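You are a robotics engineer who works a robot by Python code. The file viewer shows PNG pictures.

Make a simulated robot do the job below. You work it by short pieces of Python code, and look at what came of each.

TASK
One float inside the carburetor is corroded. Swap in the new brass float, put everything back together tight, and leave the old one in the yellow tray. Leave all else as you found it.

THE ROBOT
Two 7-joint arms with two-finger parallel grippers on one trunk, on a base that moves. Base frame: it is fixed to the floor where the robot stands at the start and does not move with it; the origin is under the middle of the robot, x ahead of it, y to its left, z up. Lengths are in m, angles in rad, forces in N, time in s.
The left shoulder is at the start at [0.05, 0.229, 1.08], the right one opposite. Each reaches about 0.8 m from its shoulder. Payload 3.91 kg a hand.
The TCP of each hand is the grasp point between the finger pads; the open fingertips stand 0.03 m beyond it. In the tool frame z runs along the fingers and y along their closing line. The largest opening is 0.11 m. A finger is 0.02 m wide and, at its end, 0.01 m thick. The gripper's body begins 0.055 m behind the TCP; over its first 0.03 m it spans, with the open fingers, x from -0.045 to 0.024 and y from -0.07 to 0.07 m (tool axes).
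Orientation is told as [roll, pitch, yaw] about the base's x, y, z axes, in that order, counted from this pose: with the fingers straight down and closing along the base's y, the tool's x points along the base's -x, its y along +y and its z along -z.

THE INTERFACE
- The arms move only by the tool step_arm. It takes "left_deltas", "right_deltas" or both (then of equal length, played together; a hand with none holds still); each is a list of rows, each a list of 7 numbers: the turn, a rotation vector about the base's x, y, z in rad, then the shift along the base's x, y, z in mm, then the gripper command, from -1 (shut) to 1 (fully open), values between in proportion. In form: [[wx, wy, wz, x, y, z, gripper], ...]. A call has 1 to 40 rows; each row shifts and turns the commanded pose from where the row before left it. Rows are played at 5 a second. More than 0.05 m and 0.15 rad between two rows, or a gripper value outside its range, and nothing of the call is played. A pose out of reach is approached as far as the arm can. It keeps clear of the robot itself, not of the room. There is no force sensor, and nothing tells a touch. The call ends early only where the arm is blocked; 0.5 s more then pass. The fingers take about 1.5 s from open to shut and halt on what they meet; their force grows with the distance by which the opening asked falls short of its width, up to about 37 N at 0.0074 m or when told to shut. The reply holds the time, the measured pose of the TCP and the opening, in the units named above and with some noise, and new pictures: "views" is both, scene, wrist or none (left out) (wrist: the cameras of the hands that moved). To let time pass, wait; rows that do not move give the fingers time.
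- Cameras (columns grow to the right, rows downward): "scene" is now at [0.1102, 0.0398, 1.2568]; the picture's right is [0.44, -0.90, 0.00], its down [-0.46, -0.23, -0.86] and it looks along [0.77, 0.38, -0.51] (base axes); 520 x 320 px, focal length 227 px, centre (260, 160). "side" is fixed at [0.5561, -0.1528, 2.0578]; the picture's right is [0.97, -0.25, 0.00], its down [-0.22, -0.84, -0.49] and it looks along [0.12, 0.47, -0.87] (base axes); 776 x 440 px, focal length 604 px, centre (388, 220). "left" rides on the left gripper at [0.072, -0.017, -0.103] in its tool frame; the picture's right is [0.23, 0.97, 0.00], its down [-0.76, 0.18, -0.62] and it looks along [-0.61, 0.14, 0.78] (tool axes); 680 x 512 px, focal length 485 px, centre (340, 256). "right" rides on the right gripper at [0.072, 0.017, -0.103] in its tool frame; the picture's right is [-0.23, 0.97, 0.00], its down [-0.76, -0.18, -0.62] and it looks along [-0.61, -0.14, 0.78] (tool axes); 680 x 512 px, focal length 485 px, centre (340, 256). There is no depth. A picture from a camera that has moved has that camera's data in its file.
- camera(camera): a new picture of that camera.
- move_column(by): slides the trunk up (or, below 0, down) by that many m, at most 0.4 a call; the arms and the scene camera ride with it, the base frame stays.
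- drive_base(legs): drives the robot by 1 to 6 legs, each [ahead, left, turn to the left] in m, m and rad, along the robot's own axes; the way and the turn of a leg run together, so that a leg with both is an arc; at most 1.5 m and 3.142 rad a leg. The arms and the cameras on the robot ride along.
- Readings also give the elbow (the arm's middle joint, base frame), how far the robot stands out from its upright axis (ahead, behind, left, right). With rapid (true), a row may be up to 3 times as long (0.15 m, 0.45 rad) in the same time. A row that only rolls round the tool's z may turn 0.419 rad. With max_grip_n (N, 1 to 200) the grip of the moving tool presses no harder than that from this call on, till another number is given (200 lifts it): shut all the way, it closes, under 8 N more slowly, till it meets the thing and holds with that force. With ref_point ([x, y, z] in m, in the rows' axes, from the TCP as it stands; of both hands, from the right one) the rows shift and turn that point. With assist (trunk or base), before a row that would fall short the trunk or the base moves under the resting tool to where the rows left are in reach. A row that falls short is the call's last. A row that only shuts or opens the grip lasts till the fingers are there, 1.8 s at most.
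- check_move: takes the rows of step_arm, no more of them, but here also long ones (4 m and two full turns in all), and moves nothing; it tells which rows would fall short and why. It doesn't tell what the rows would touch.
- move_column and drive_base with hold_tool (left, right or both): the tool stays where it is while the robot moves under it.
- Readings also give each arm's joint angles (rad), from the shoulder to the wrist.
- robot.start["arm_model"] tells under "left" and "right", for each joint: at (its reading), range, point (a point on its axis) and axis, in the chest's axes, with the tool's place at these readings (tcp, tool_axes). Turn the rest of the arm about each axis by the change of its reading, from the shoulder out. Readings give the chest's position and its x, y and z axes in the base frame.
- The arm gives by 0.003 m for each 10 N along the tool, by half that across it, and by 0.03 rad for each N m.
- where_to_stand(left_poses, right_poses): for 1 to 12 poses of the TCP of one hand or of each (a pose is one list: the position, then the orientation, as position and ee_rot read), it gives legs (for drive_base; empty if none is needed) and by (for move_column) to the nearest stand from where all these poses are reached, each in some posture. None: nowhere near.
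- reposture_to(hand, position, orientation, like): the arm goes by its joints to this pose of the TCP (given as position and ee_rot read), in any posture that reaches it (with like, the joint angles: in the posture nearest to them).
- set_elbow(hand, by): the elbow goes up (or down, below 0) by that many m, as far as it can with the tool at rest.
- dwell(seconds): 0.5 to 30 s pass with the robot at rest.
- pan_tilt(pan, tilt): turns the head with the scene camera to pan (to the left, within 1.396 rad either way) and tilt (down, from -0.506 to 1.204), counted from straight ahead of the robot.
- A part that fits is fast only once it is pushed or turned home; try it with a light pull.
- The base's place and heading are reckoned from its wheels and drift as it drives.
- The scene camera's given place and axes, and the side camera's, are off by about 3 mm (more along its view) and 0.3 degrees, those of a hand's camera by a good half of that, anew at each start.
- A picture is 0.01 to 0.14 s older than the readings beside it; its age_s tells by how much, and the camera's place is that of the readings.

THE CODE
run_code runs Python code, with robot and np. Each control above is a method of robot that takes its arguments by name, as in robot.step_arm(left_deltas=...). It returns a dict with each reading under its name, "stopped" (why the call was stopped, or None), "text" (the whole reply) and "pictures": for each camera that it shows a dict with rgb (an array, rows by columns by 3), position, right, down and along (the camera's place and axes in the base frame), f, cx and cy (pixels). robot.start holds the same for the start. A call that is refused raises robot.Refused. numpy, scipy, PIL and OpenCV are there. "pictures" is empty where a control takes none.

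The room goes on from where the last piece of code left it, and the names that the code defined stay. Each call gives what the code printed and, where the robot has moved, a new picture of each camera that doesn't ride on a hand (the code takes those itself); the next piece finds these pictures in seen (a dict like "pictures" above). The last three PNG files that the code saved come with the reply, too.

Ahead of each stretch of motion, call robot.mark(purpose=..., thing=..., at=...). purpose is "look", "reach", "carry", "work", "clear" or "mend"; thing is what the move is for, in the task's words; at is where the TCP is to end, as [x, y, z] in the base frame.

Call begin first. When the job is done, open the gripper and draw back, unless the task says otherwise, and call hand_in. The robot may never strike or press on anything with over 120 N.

Request:
begin()

```text
The code runs in /workdir/runs/start0.
clock: 0.0
left_position: [0.2999, 0.2892, 1.0327]
left_ee_rot: [0.001, 0.0, 0.0]
left_width: 0.11
left_joint angles: [-0.089, 2.07, 0.454, 2.271, -0.974, 1.496, -2.325]
left_elbow: [0.0827, 0.4971, 1.234]
right_position: [0.2955, -0.3268, 1.0696]
right_ee_rot: [0.0, 0.0, 0.003]
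right_width: 0.1099
right_joint angles: [0.091, 2.025, 0.36, 2.173, -0.941, 1.653, -2.452]
right_elbow: [0.0567, -0.5017, 1.2228]
trunk travel left (down, up): [-0.3, 0.203]
robot x, y, heading: [-0.002, -0.0038, -0.002]
stands out: [0.347, 0.295, 0.57, 0.578]
chest position: [-0.0004, 0.0003, 1.0796]
chest axes: [[1.0, 0.0, 0.0], [0.0, 1.0, 0.0], [0.0, 0.0, 1.0]]
head pan, tilt: [0.457, 0.536]
at 0 s; pictures: scene, side
```

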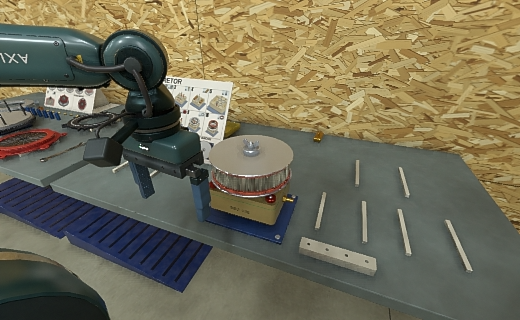

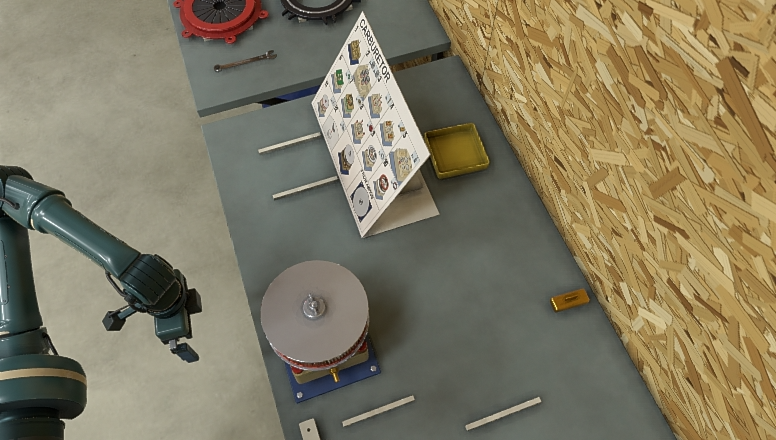

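```python
from PIL import Image
import cv2, os, json
print(os.getcwd())
print(robot.start.keys())
print(robot.start['text'])
def save(p,name,scale=1,crop=None):
    im=p['rgb'] if isinstance(p,dict) else p
    im=Image.fromarray(np.asarray(im).astype(np.uint8))
    if crop: im=im.crop(crop)
    if scale!=1: im=im.resize((int(im.width*scale),int(im.height*scale)),Image.LANCZOS)
    im.save(name)
P0={}
for c in ['scene','side','left','right']:
    r=robot.camera(camera=c)
    P0[c]=r['pictures'][c]
    print(c,{k:(np.round(v,4).tolist() if k!='rgb' else v.shape) for k,v in P0[c].items() if not isinstance(v,str)})
save(P0['side'],'a.png',4,(290,0,500,250))
save(P0['left'],'b.png',1.5)
save(P0['scene'],'c.png',3)
print(json.dumps(robot.start['arm_model'],default=lambda x:np.asarray(x).tolist()))
```

```text
/workdir/runs/start0
dict_keys(['stopped', 'text', 'clock', 'left_position', 'left_ee_rot', 'left_width', 'left_joint angles', 'left_elbow', 'right_position', 'right_ee_rot', 'right_width', 'right_joint angles', 'right_elbow', 'trunk travel left (down, up)', 'robot x, y, heading', 'stands out', 'chest position', 'chest axes', 'head pan, tilt', 'pictures', 'arm_model'])
clock: 0.0
left_position: [0.2999, 0.2892, 1.0327]
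left_ee_rot: [0.001, 0.0, 0.0]
left_width: 0.11
left_joint angles: [-0.089, 2.07, 0.454, 2.271, -0.974, 1.496, -2.325]
left_elbow: [0.0827, 0.4971, 1.234]
right_position: [0.2955, -0.3268, 1.0696]
right_ee_rot: [0.0, 0.0, 0.003]
right_width: 0.1099
right_joint angles: [0.091, 2.025, 0.36, 2.173, -0.941, 1.653, -2.452]
right_elbow: [0.0567, -0.5017, 1.2228]
trunk travel left (down, up): [-0.3, 0.203]
robot x, y, heading: [-0.002, -0.0038, -0.002]
stands out: [0.347, 0.295, 0.57, 0.578]
chest position: [-0.0004, 0.0003, 1.0796]
chest axes: [[1.0, 0.0, 0.0], [0.0, 1.0, 0.0], [0.0, 0.0, 1.0]]
head pan, tilt: [0.457, 0.536]
scene {'position': [0.1102, 0.0398, 1.2568], 'right': [0.4416, -0.8972, 0.0], 'down': [-0.4581, -0.2255, -0.8598], 'along': [0.7714, 0.3797, -0.5106], 'f': 226.6, 'cx': 260.0, 'cy': 160.0, 'age_s': 0.03, 'rgb': (320, 520, 3)}
side {'position': [0.5561, -0.1528, 2.0578], 'right': [0.9671, -0.2544, 0.0], 'down': [-0.2222, -0.8449, -0.4865], 'along': [0.1238, 0.4705, -0.8737], 'f': 604.4, 'cx': 388.0, 'cy': 220.0, 'age_s': 0.083, 'rgb': (440, 776, 3)}
left {'position': [0.2274, 0.2734, 1.1357], 'right': [-0.2262, 0.9741, -0.0001], 'down': [0.7621, 0.177, 0.6228], 'along': [0.6067, 0.1407, -0.7824], 'f': 485.0, 'cx': 340.0, 'cy': 256.0, 'age_s': 0.018, 'rgb': (512, 680, 3)}
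right {'position': [0.2223, -0.311, 1.172], 'right': [0.2252, 0.9744, 0.0006], 'down': [0.762, -0.1765, 0.6232], 'along': [0.6072, -0.1398, -0.7821], 'f': 485.0, 'cx': 340.0, 'cy': 256.0, 'age_s': 0.032, 'rgb': (512, 680, 3)}
{"left": {"at": [-0.08936, 2.07066, 0.45448, 2.2712, -0.97372, 1.49505, -2.3253], "range": [[-1.15192, 2.96706], [-0.40143, 2.56563], [-2.56563, 2.56563], [0.03491, 2.51327], [-2.86234, 2.86234], [-2.00713, 2.00713], [-3.00197, 3.00197]], "point": [[0.05, 0.1646, 0.0], [0.05, 0.229, 0.0], [0.054, 0.3106, 0.0444], [0.0818, 0.4969, 0.1541], [0.16, 0.4378, 0.158], [0.2994, 0.2896, 0.1426], [0.2994, 0.2896, 0.0876]], "axis": [[0.0, -1.0, 0.0], [0.996, 0.0, -0.0892], [-0.0428, -0.8776, -0.4774], [0.3668, 0.4307, -0.8246], [-0.683, 0.7265, 0.0756], [0.7286, 0.6849, 0.0001], [-0.0001, 0.0, 1.0]], "slides": [false, false, false, false, false, false, false], "tcp": [0.2994, 0.2896, -0.0474], "tool_axes": [[-1.0, 0.0, -0.0001], [0.0, 1.0, 0.0], [0.0001, 0.0, -1.0]]}, "right": {"at": [0.09111, 2.02493, 0.35971, 2.17328, -0.94161, 1.65352, -2.45149], "range": [[-1.15192, 2.96706], [-0.40143, 2.56563], [-2.56563, 2.56563], [0.03491, 2.51327], [-2.86234, 2.86234], [-2.00713, 2.00713], [-3.00197, 3.00197]], "point": [[0.05, -0.1646, 0.0], [0.05, -0.229, 0.0], [0.0463, -0.3126, 0.0406], [0.0557, -0.5045, 0.1435], [0.1389, -0.4564, 0.1631], [0.2953, -0.3266, 0.1798], [0.2953, -0.3266, 0.1248]], "axis": [[0.0, -1.0, 0.0], [-0.9958, 0.0, -0.091], [-0.0399, -0.8986, 0.4369], [-0.4271, 0.4107, 0.8055], [0.7669, 0.6366, 0.0821], [-0.6387, 0.7695, -0.0003], [-0.0002, -0.0006, -1.0]], "slides": [false, false, false, false, false, false, false], "tcp": [0.2953, -0.3267, -0.0102], "tool_axes": [[-1.0, -0.0027, 0.0002], [-0.0027, 1.0, -0.0006], [-0.0002, -0.0006, -1.0]]}}
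at 0 s; pictures: a.png, b.png, c.png
```

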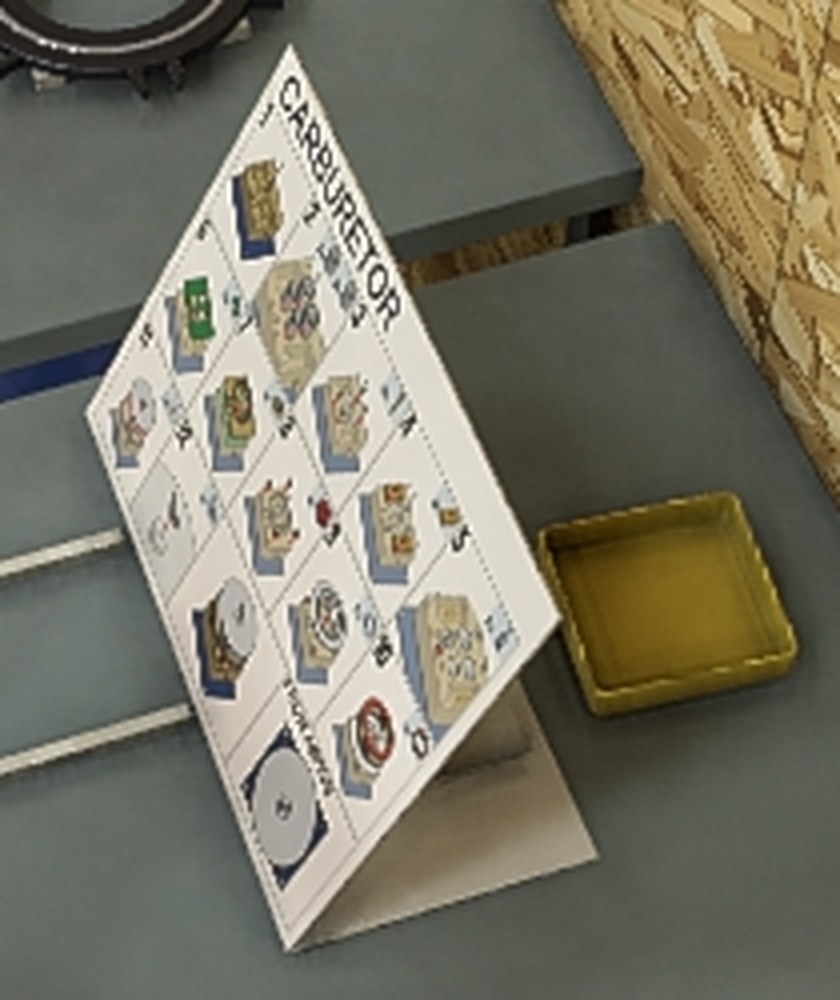

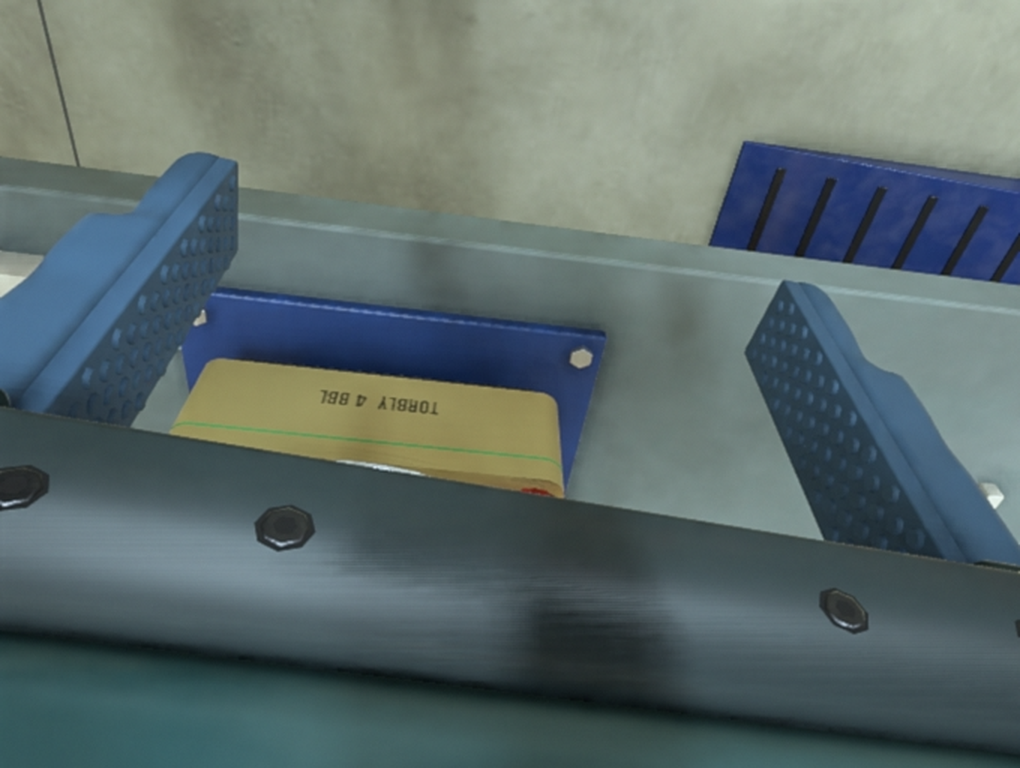

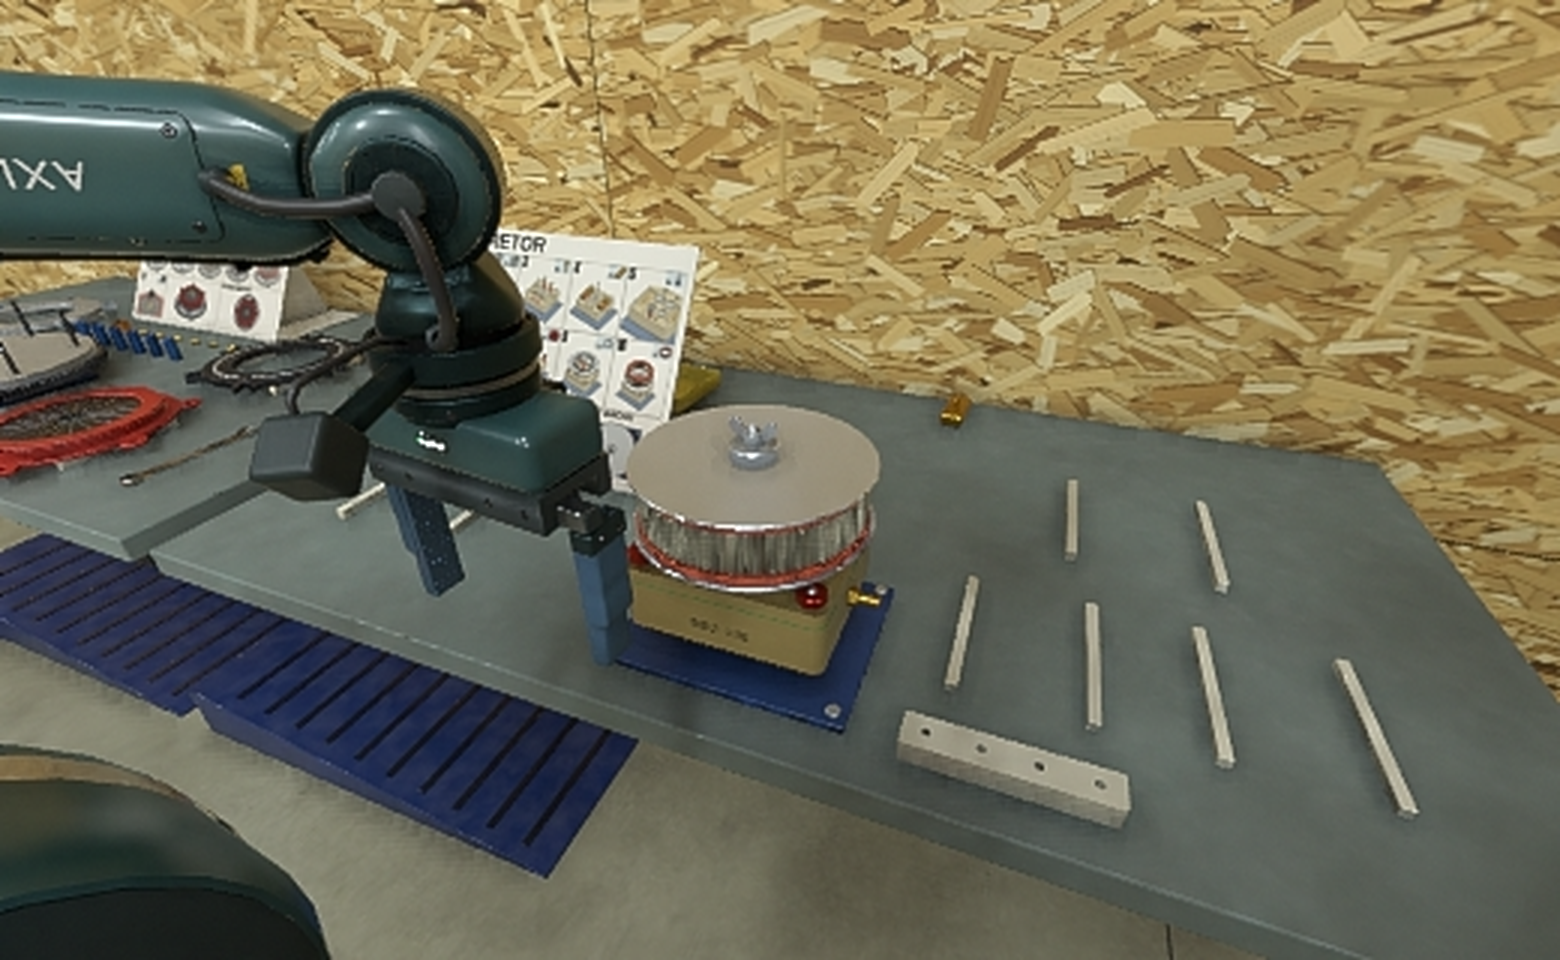

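```python
def avg(cam,n=8):
    ps=[robot.camera(camera=cam)['pictures'][cam] for _ in range(n)]
    p=dict(ps[-1]); p['rgb']=np.mean([q['rgb'].astype(float) for q in ps],0)
    for k in ['position','right','down','along']:
        p[k]=np.mean([q[k] for q in ps],0)
    return p
def ray(p,u,v):
    d=np.array(p['along'])+np.array(p['right'])*(u-p['cx'])/p['f']+np.array(p['down'])*(v-p['cy'])/p['f']
    return np.array(p['position'],float),d/np.linalg.norm(d)
def onz(p,u,v,z):
    o,d=ray(p,u,v); return o+d*(z-o[2])/d[2]
def proj(p,X):
    d=np.array(X,float)-np.array(p['position']); z=d@np.array(p['along'])
    return np.stack([p['cx']+p['f']*(d@np.array(p['right']))/z,p['cy']+p['f']*(d@np.array(p['down']))/z],-1)
def tri(*obs):
    A=np.zeros((3,3));b=np.zeros(3);rs=[]
    for p,u,v in obs:
        o,d=ray(p,u,v);M=np.eye(3)-np.outer(d,d);A+=M;b+=M@o;rs.append((o,M))
    X=np.linalg.solve(A,b)
    return X,[round(float(np.linalg.norm(M@(X-o))),4) for o,M in rs]
S0=avg('side',12);C0=avg('scene',12)
src=np.float32([[290+290/4,45/4],[290+560/4,620/4],[290+290/4,950/4],[290+85/4,412/4]])
dst=np.float32([[20,20],[1420,20],[1420,1000],[20,1000]])
H=cv2.getPerspectiveTransform(src-0.5,dst)
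w=cv2.warpPerspective(S0['rgb'].astype(np.float32),H,(1440,1020),flags=cv2.INTER_LANCZOS4)
save(np.clip(w,0,255),'a.png')
save(S0,'b.png',5,(240,240,440,440))
save(C0,'c.png',6,(180,110,340,260))
```

```text
at 0 s; pictures: a.png, b.png, c.png
```

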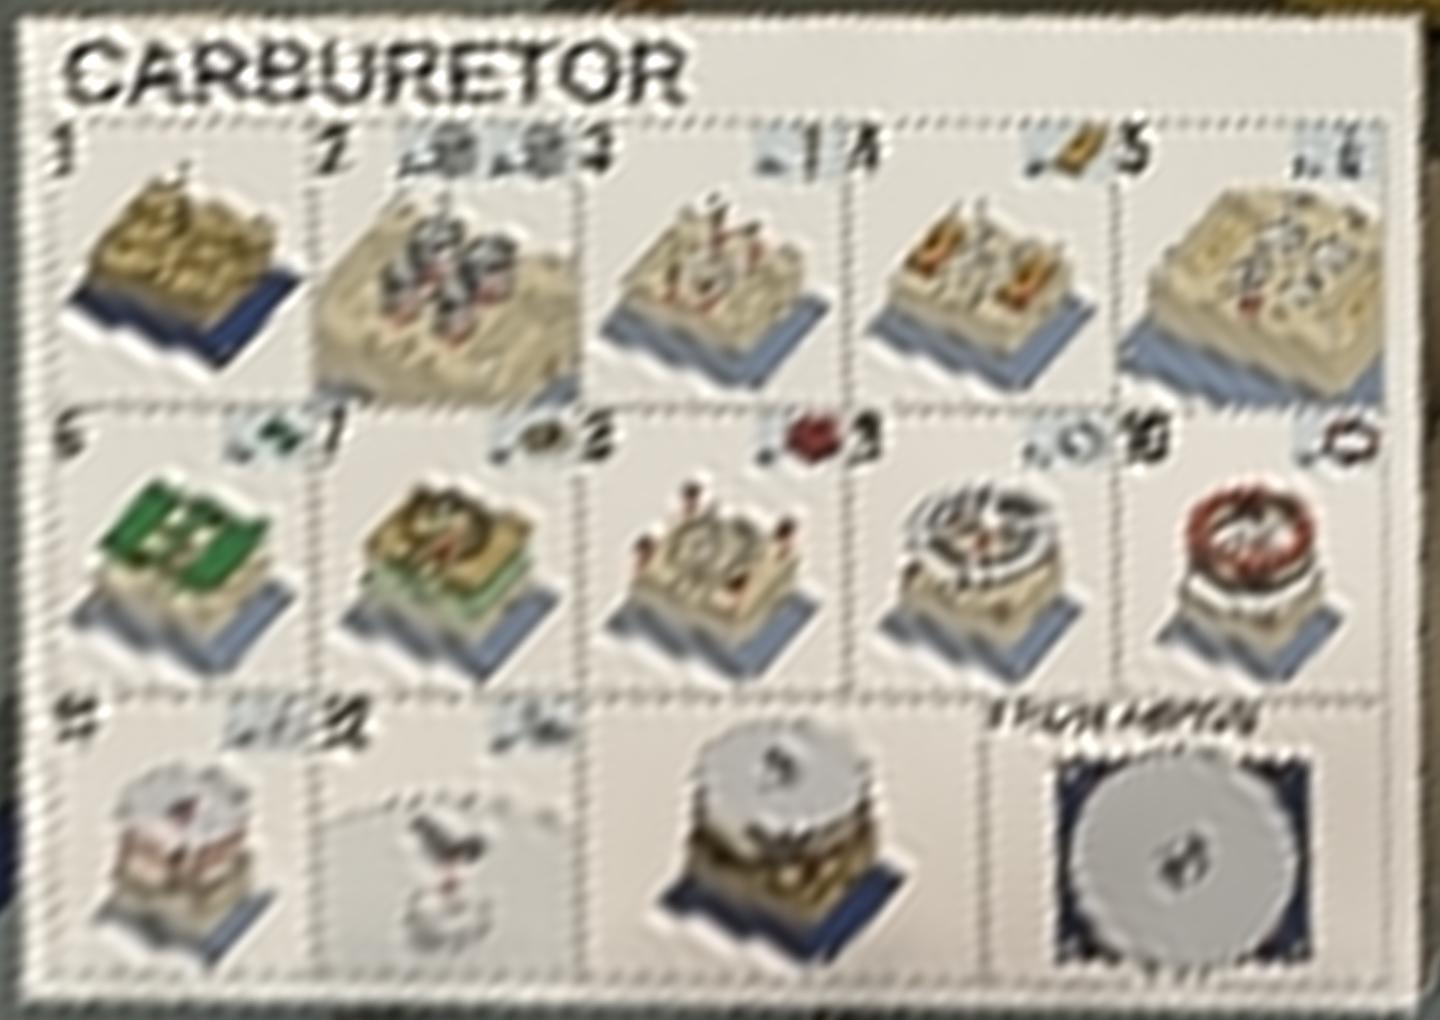

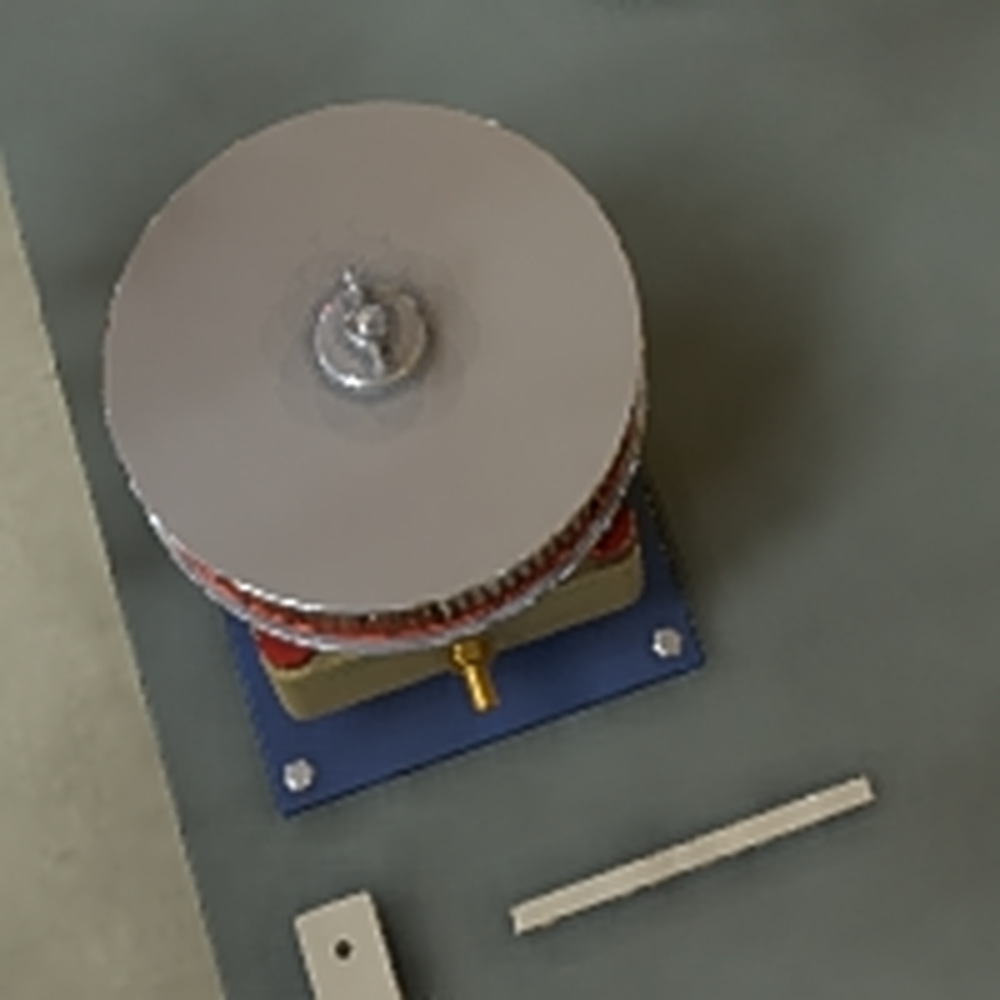

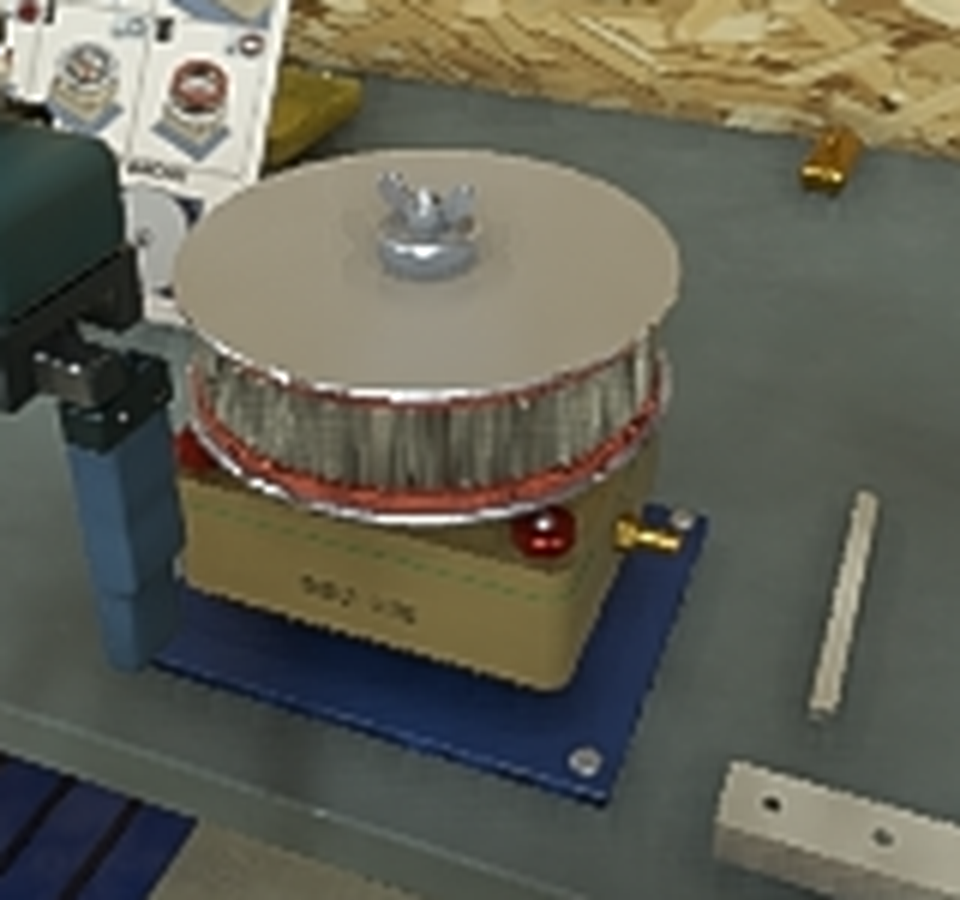

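```python
def s5(u,v): return (S0,240+u/5,240+v/5)
def c6(u,v): return (C0,180+u/6,110+v/6)
print('bolt near right',tri(s5(298,774),c6(585,762)))
print('bolt far right',tri(s5(667,643),c6(683,519)))
print('hole1',tri(s5(343,948),c6(771,803)))
print('rail near',tri(s5(514,918),c6(824,708)))
print('rail far',tri(s5(870,787),c6(868,494)))
print('stud top',tri(s5(370,316),c6(427,197)))
print('wing L',tri(s5(348,275),c6(388,178)))
print('wing R',tri(s5(380,345),c6(466,187)))
print('red',tri(s5(285,645),c6(545,522)))
print('inlet',tri(s5(485,705),c6(678,540)))
print('float',tri((S0,571,299),c6(828,160)))
save(C0,'a.png',5,(280,130,500,300))
save(S0,'b.png',5,(410,100,620,330))
R0=avg('right',4)
save(R0,'c.png',1.5)
```

```text
bolt near right (array([0.45689948, 0.16538658, 0.82869751]), [0.0009, 0.0009])
bolt far right (array([0.61276336, 0.17861674, 0.82979024]), [0.001, 0.001])
hole1 (array([0.46210215, 0.09319295, 0.838286  ]), [0.0007, 0.0007])
rail near (array([0.52823575, 0.0889002 , 0.826309  ]), [0.0015, 0.0015])
rail far (array([0.67752621, 0.10294114, 0.8251992 ]), [0.0008, 0.0008])
stud top (array([0.52875643, 0.27044262, 1.02077757]), [0.0015, 0.0015])
wing L (array([0.52436546, 0.2852078 , 1.02775267]), [0.0016, 0.0016])
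wing R (array([0.53040529, 0.25489704, 1.02804638]), [0.0022, 0.0022])
red (array([0.46911864, 0.18890775, 0.93108284]), [0.0009, 0.0009])
inlet (array([0.53624371, 0.15876592, 0.88314561]), [0.0009, 0.0009])
float (array([1.06626403, 0.21867614, 0.82391176]), [0.0011, 0.0011])
at 0 s; pictures: a.png, b.png, c.png
```

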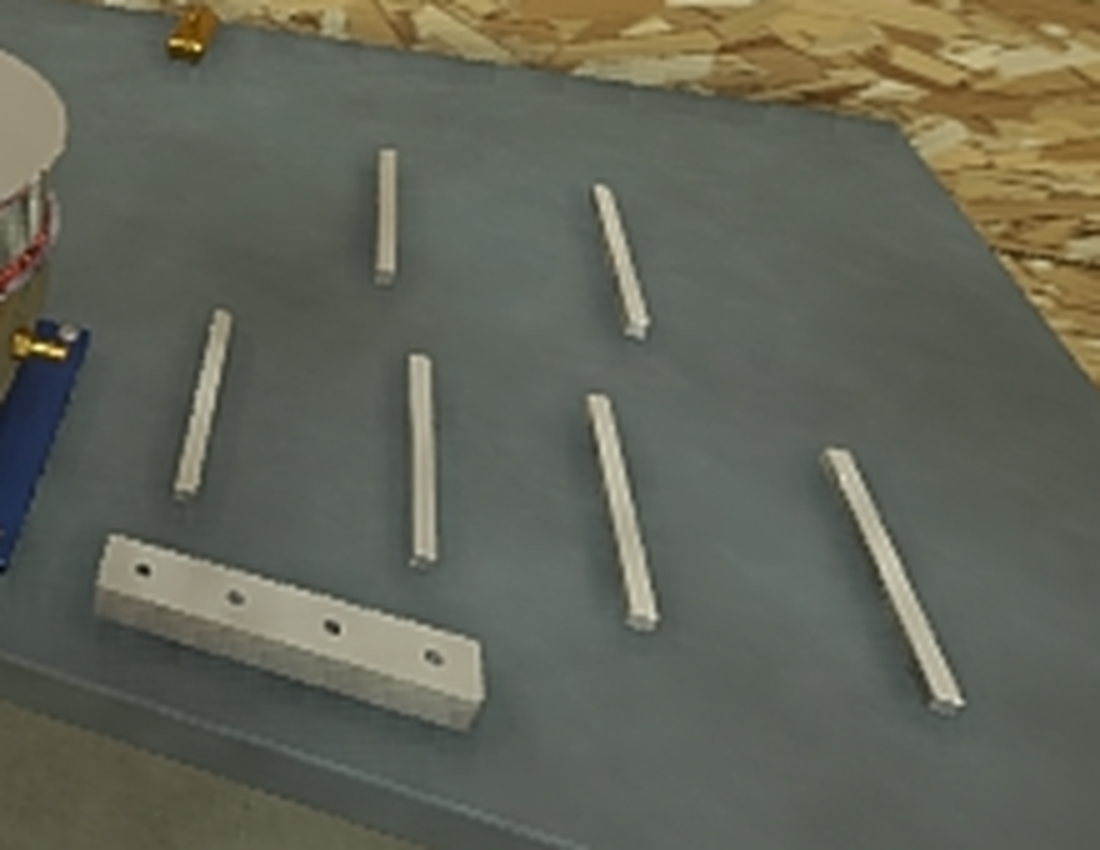

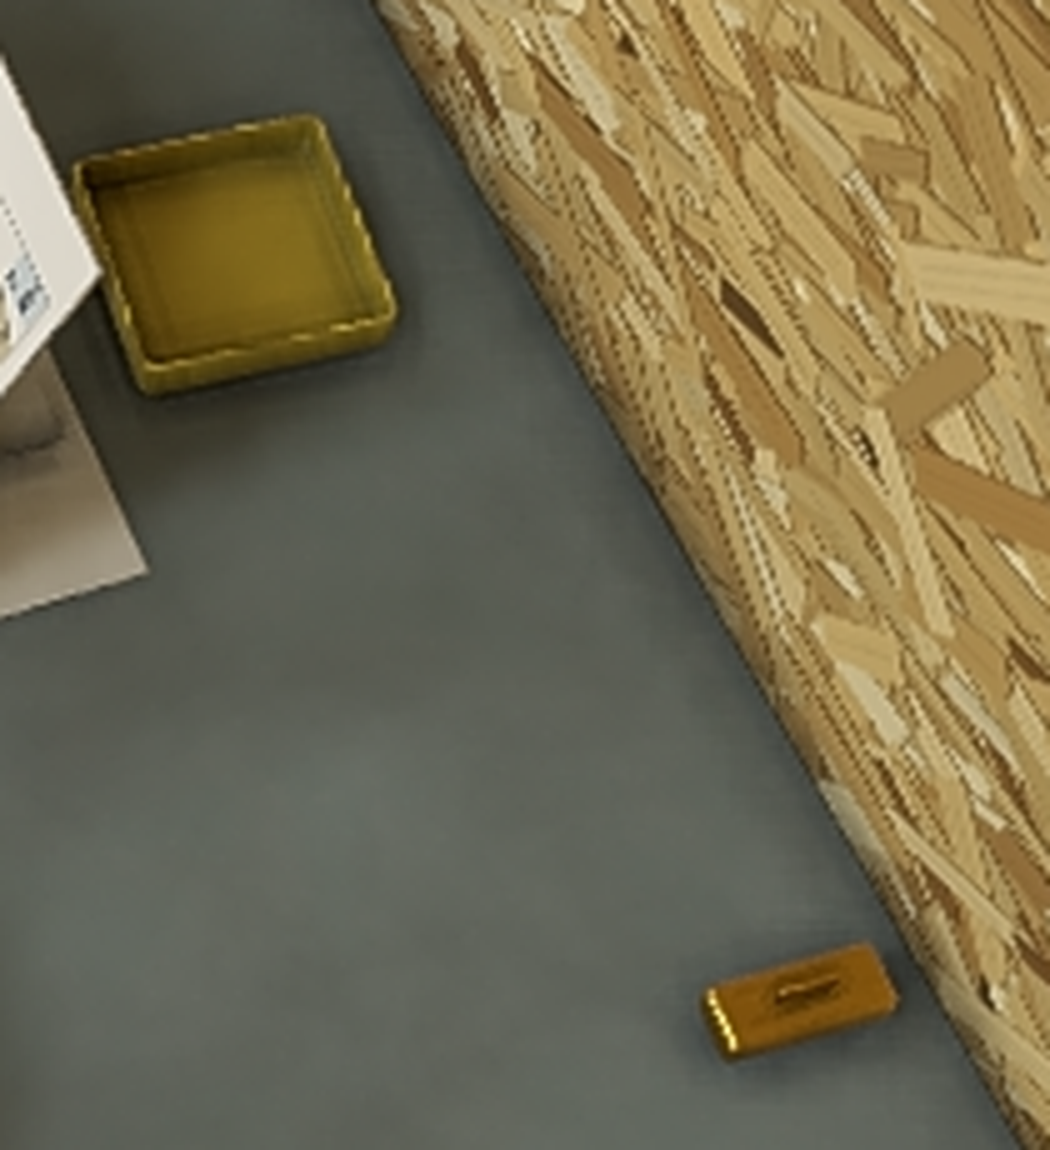

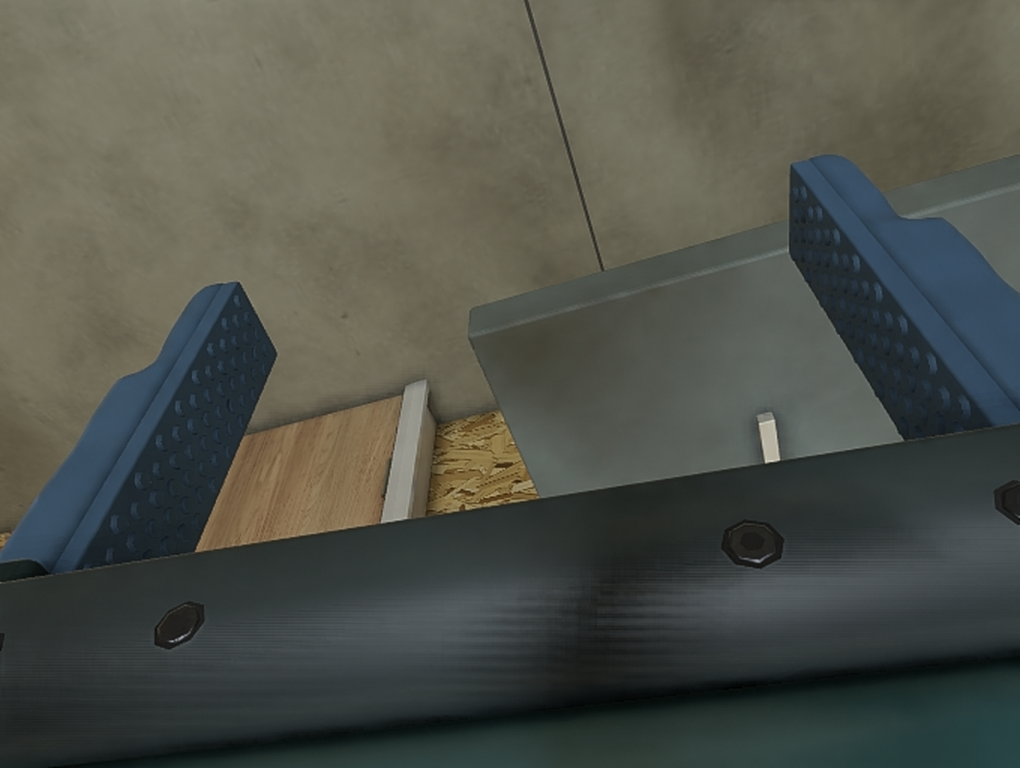

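```python
def ortho(p,z,xr,yr,res=0.001,grid=0.05,lab=True):
    # picture: up=+x, left=+y
    xs=np.arange(xr[1],xr[0],-res); ys=np.arange(yr[1],yr[0],-res)
    X,Y=np.meshgrid(xs,ys,indexing='ij')
    uv=proj(p,np.stack([X,Y,np.full_like(X,z)],-1)).astype(np.float32)-0.5
    im=cv2.remap(np.asarray(p['rgb'],np.float32),uv[...,0],uv[...,1],cv2.INTER_CUBIC)
    im=np.ascontiguousarray(np.clip(im,0,255).astype(np.uint8))
    if grid:
        ov=im.copy()
        for x in np.arange(np.ceil(xr[0]/grid)*grid,xr[1],grid):
            r=int(round((xr[1]-x)/res)); cv2.line(ov,(0,r),(im.shape[1],r),(0,255,255),1)
            if lab: cv2.putText(im,'%.3f'%x,(2,r-2),0,0.4,(255,255,0),1);cv2.putText(ov,'%.3f'%x,(2,r-2),0,0.4,(255,255,0),1)
        for y in np.arange(np.ceil(yr[0]/grid)*grid,yr[1],grid):
            c=int(round((yr[1]-y)/res)); cv2.line(ov,(c,0),(c,im.shape[0]),(0,255,255),1)
            if lab: cv2.putText(im,'%.3f'%y,(c+2,12),0,0.4,(255,255,0),1);cv2.putText(ov,'%.3f'%y,(c+2,12),0,0.4,(255,255,0),1)
        im=cv2.addWeighted(im,0.7,ov,0.3,0)
    return im
save(ortho(S0,0.82,(0.25,1.2),(-0.1,1.2),0.001,0.1),'a.png')
save(ortho(C0,0.82,(0.25,1.2),(-0.6,0.7),0.001,0.1),'b.png')
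save(S0,'c.png',3,(0,130,300,440))
for uv in [(183,292),(212,246),(66,233),(62,238),(0,211)]:
    print(uv,onz(C0,*uv,0.0).round(3),onz(C0,*uv,0.05).round(3))
print(robot.where_to_stand(left_poses=[[1.066,0.219,0.84,0,-0.8,0]])['text'])
print(robot.where_to_stand(left_poses=[[1.066,0.219,0.84,0,0,0]])['text'])
```

```text
(183, 292) [0.551 0.727 0.   ] [0.533 0.7   0.05 ]
(212, 246) [0.867 0.767 0.   ] [0.837 0.738 0.05 ]
(66, 233) [0.502 1.756 0.   ] [0.487 1.687 0.05 ]
(62, 238) [0.465 1.732 0.   ] [0.451 1.665 0.05 ]
(0, 211) [0.399 2.464 0.   ] [0.387 2.368 0.05 ]
legs: [[0.225, 0.225, 0.0], [0.0, 0.0, -1.571]]
by: -0.2
legs: None
by: None
at 0 s; pictures: scene, side, a.png, b.png, c.png
```

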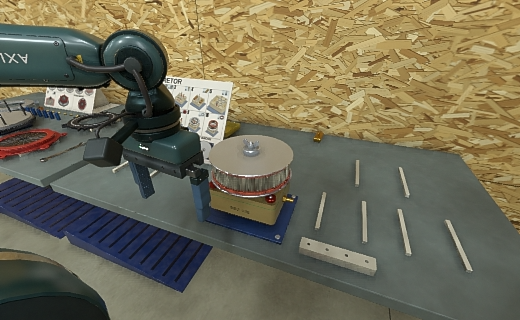

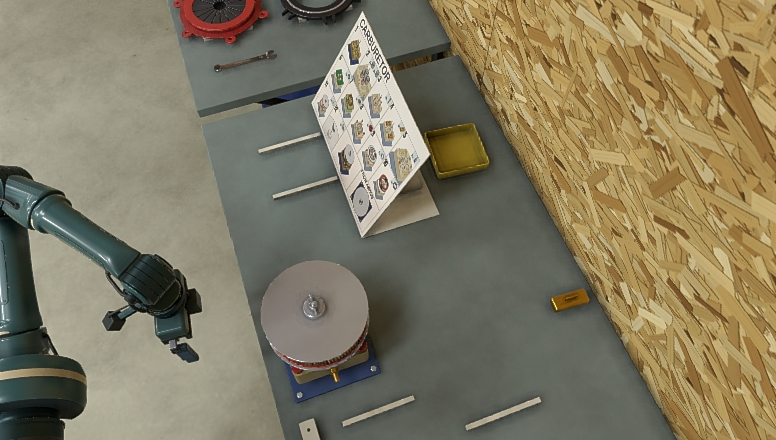

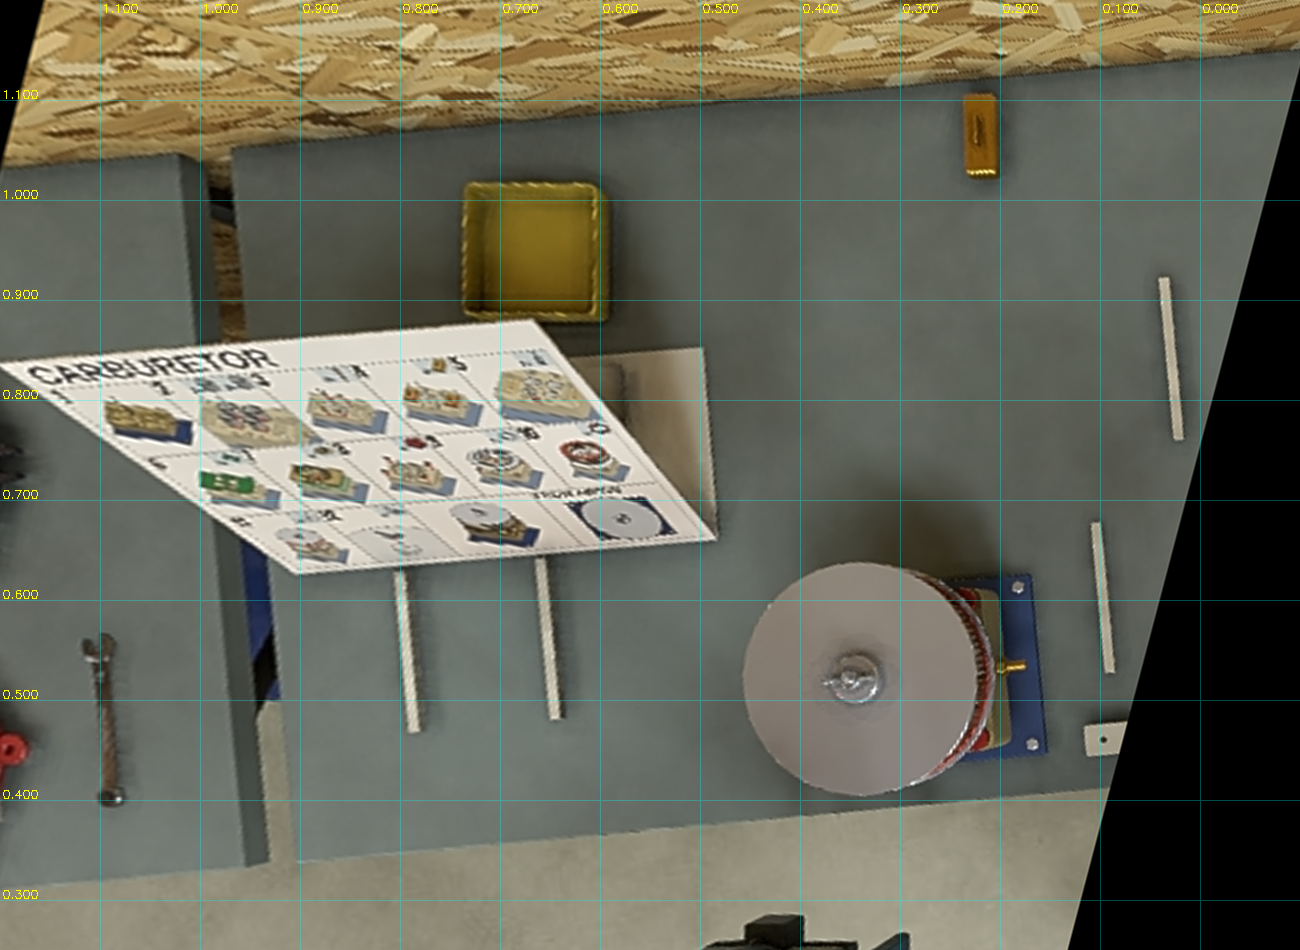

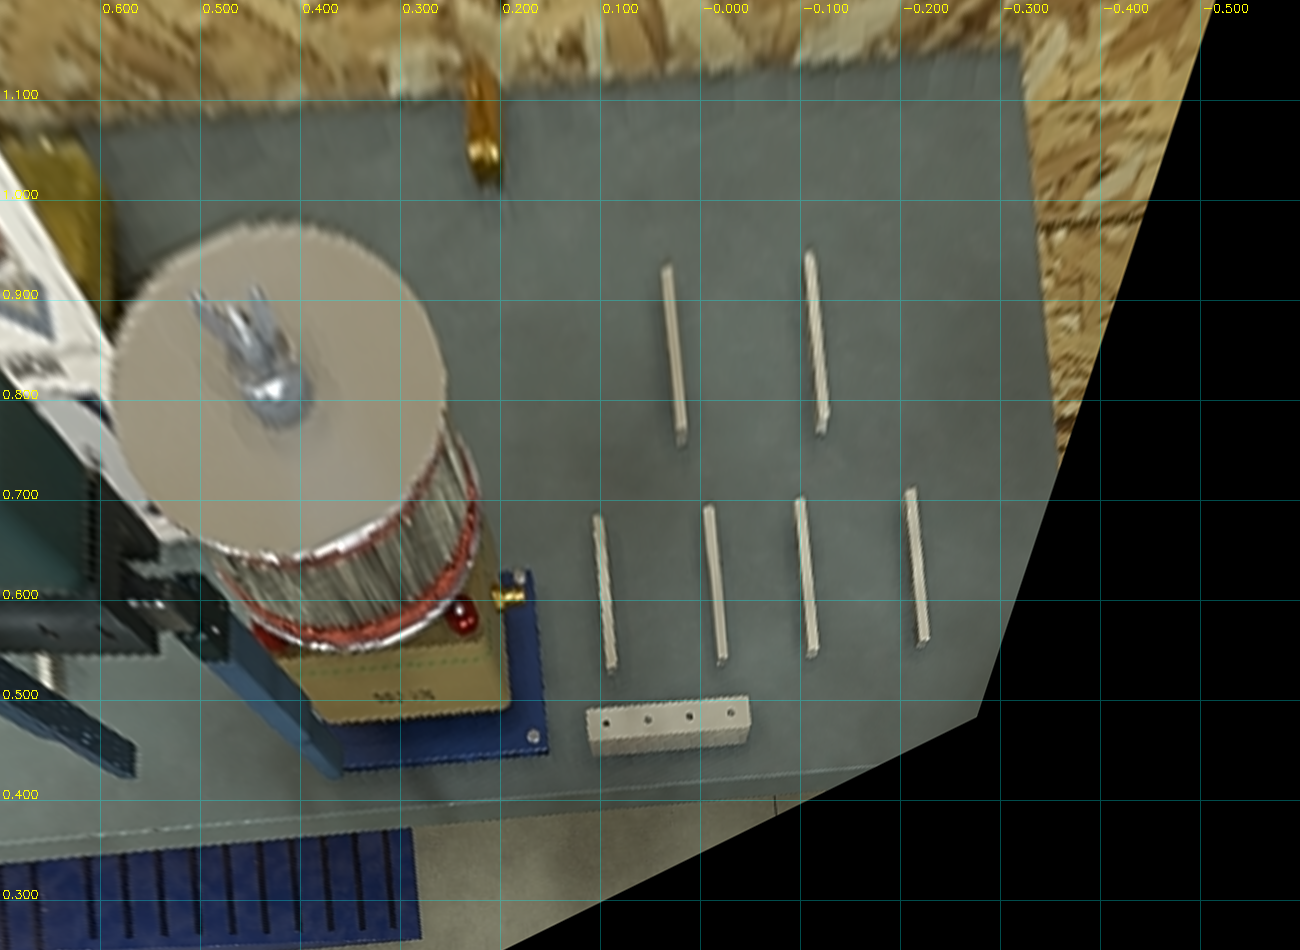

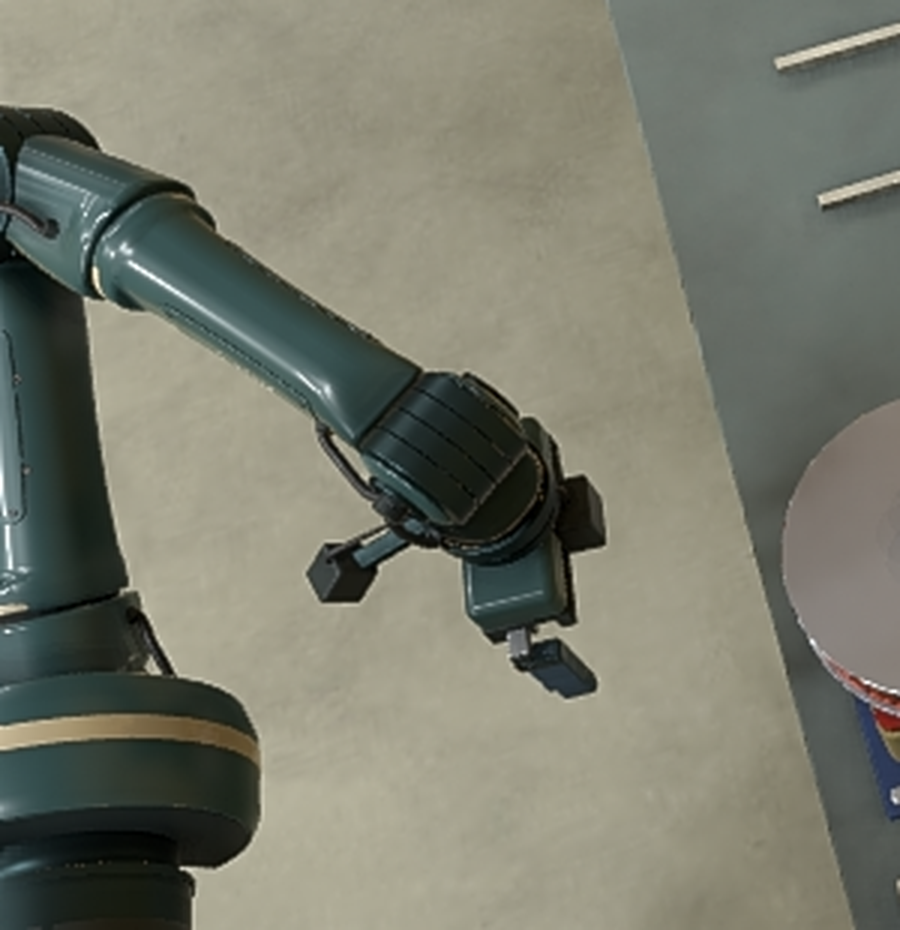

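```python
print('card top right',tri((S0,290+560/4,620/4),(C0,698/3,247/3)))
print('card bottom right',onz(S0,290+290/4,950/4,0.82))
print('card bottom left',onz(S0,290+85/4,412/4,0.82))
print('card foot back',onz(S0,290+597/4,857/4,0.82))
X,_=tri((S0,290+560/4,620/4),(C0,698/3,247/3))
print('card top left',onz(S0,290+290/4,45/4,X[2]))
for uv in [(75,165),(320,115),(398,310),(143,365)]:
    print('tray rim',onz(S0,410+uv[0]/5,100+uv[1]/5,0.845).round(3))
def wts(l=None,r=None):
    kw={}
    if l: kw['left_poses']=l
    if r: kw['right_poses']=r
    try:
        t=robot.where_to_stand(**kw)['text'].replace('\n',' ')
    except robot.Refused as e: t='refused '+str(e)
    return t
for pitch in [-0.2,-0.4,-0.6,-0.8,-1.0,-1.2]:
    print(pitch,'L',wts(l=[[1.066,0.219,0.86,0,pitch,0]]),'R',wts(r=[[1.066,0.219,0.86,0,pitch,0]]))
for pitch,yaw in [(0,0),(0,1.0),(-0.3,0.8),(-0.5,1.0),(-0.5,1.5)]:
    print('tray',pitch,yaw,wts(l=[[0.945,0.655,0.87,0,pitch,yaw]]),wts(r=[[0.945,0.655,0.87,0,pitch,yaw]]))
```

```text
card top right (array([0.81084692, 0.49208675, 1.08387686]), [0.0002, 0.0002])
card bottom right [0.66284944 0.4840533  0.82      ]
card bottom left [0.62597678 0.90531084 0.82      ]
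card foot back [0.85223455 0.49804711 0.82      ]
card top left [0.7765657  0.91411319 1.08387686]
tray rim [0.881 0.717 0.845]
tray rim [1.009 0.716 0.845]
tray rim [1.007 0.593 0.845]
tray rim [0.878 0.594 0.845]
-0.2 L legs: None by: None R legs: None by: None
-0.4 L legs: [[0.225, 0.225, 0.0], [0.0, 0.0, -1.571]] by: -0.2 R legs: [[0.225, 0.0, 0.0], [0.0, 0.0, 1.571]] by: 0.0
-0.6 L legs: [[0.225, 0.225, 0.0], [0.0, 0.0, -1.571]] by: -0.2 R legs: [[0.225, 0.0, 0.0], [0.0, 0.0, 1.571]] by: 0.0
-0.8 L legs: [[0.225, 0.225, 0.0], [0.0, 0.0, -1.571]] by: -0.2 R legs: [[0.225, 0.075, 0.0], [0.0, 0.0, 1.571]] by: -0.2
-1.0 L legs: [[0.225, -0.075, 0.0], [0.0, 0.0, -0.524]] by: -0.1 R legs: [[0.225, 0.0, 0.0], [0.0, 0.0, 1.571]] by: -0.1
-1.2 L legs: [[0.225, -0.075, 0.0], [0.0, 0.0, -1.047]] by: -0.2 R legs: [[0.225, 0.0, 0.0], [0.0, 0.0, 1.571]] by: 0.0
tray 0 0 legs: [[0.15, 0.525, 0.0], [0.0, 0.0, -1.047]] by: 0.0 legs: [[0.15, 0.525, 0.0], [0.0, 0.0, 1.571]] by: 0.0
tray 0 1.0 legs: [[0.15, 0.525, 0.0], [0.0, 0.0, -1.047]] by: 0.0 legs: [[0.15, 0.525, 0.0], [0.0, 0.0, 1.571]] by: 0.0
tray -0.3 0.8 legs: [[0.15, 0.525, 0.0], [0.0, 0.0, -1.047]] by: 0.0 legs: [[0.15, 0.6, 0.0], [0.0, 0.0, 1.047]] by: 0.0
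tray -0.5 1.0 legs: [[0.15, 0.45, 0.0], [0.0, 0.0, -1.047]] by: 0.0 legs: [[0.15, 0.6, 0.0], [0.0, 0.0, 1.047]] by: 0.0
tray -0.5 1.5 legs: [[0.15, 0.45, 0.0], [0.0, 0.0, -1.047]] by: 0.0 legs: [[0.15, 0.6, 0.0], [0.0, 0.0, 1.047]] by: 0.0
at 0 s; pictures: scene, side
```

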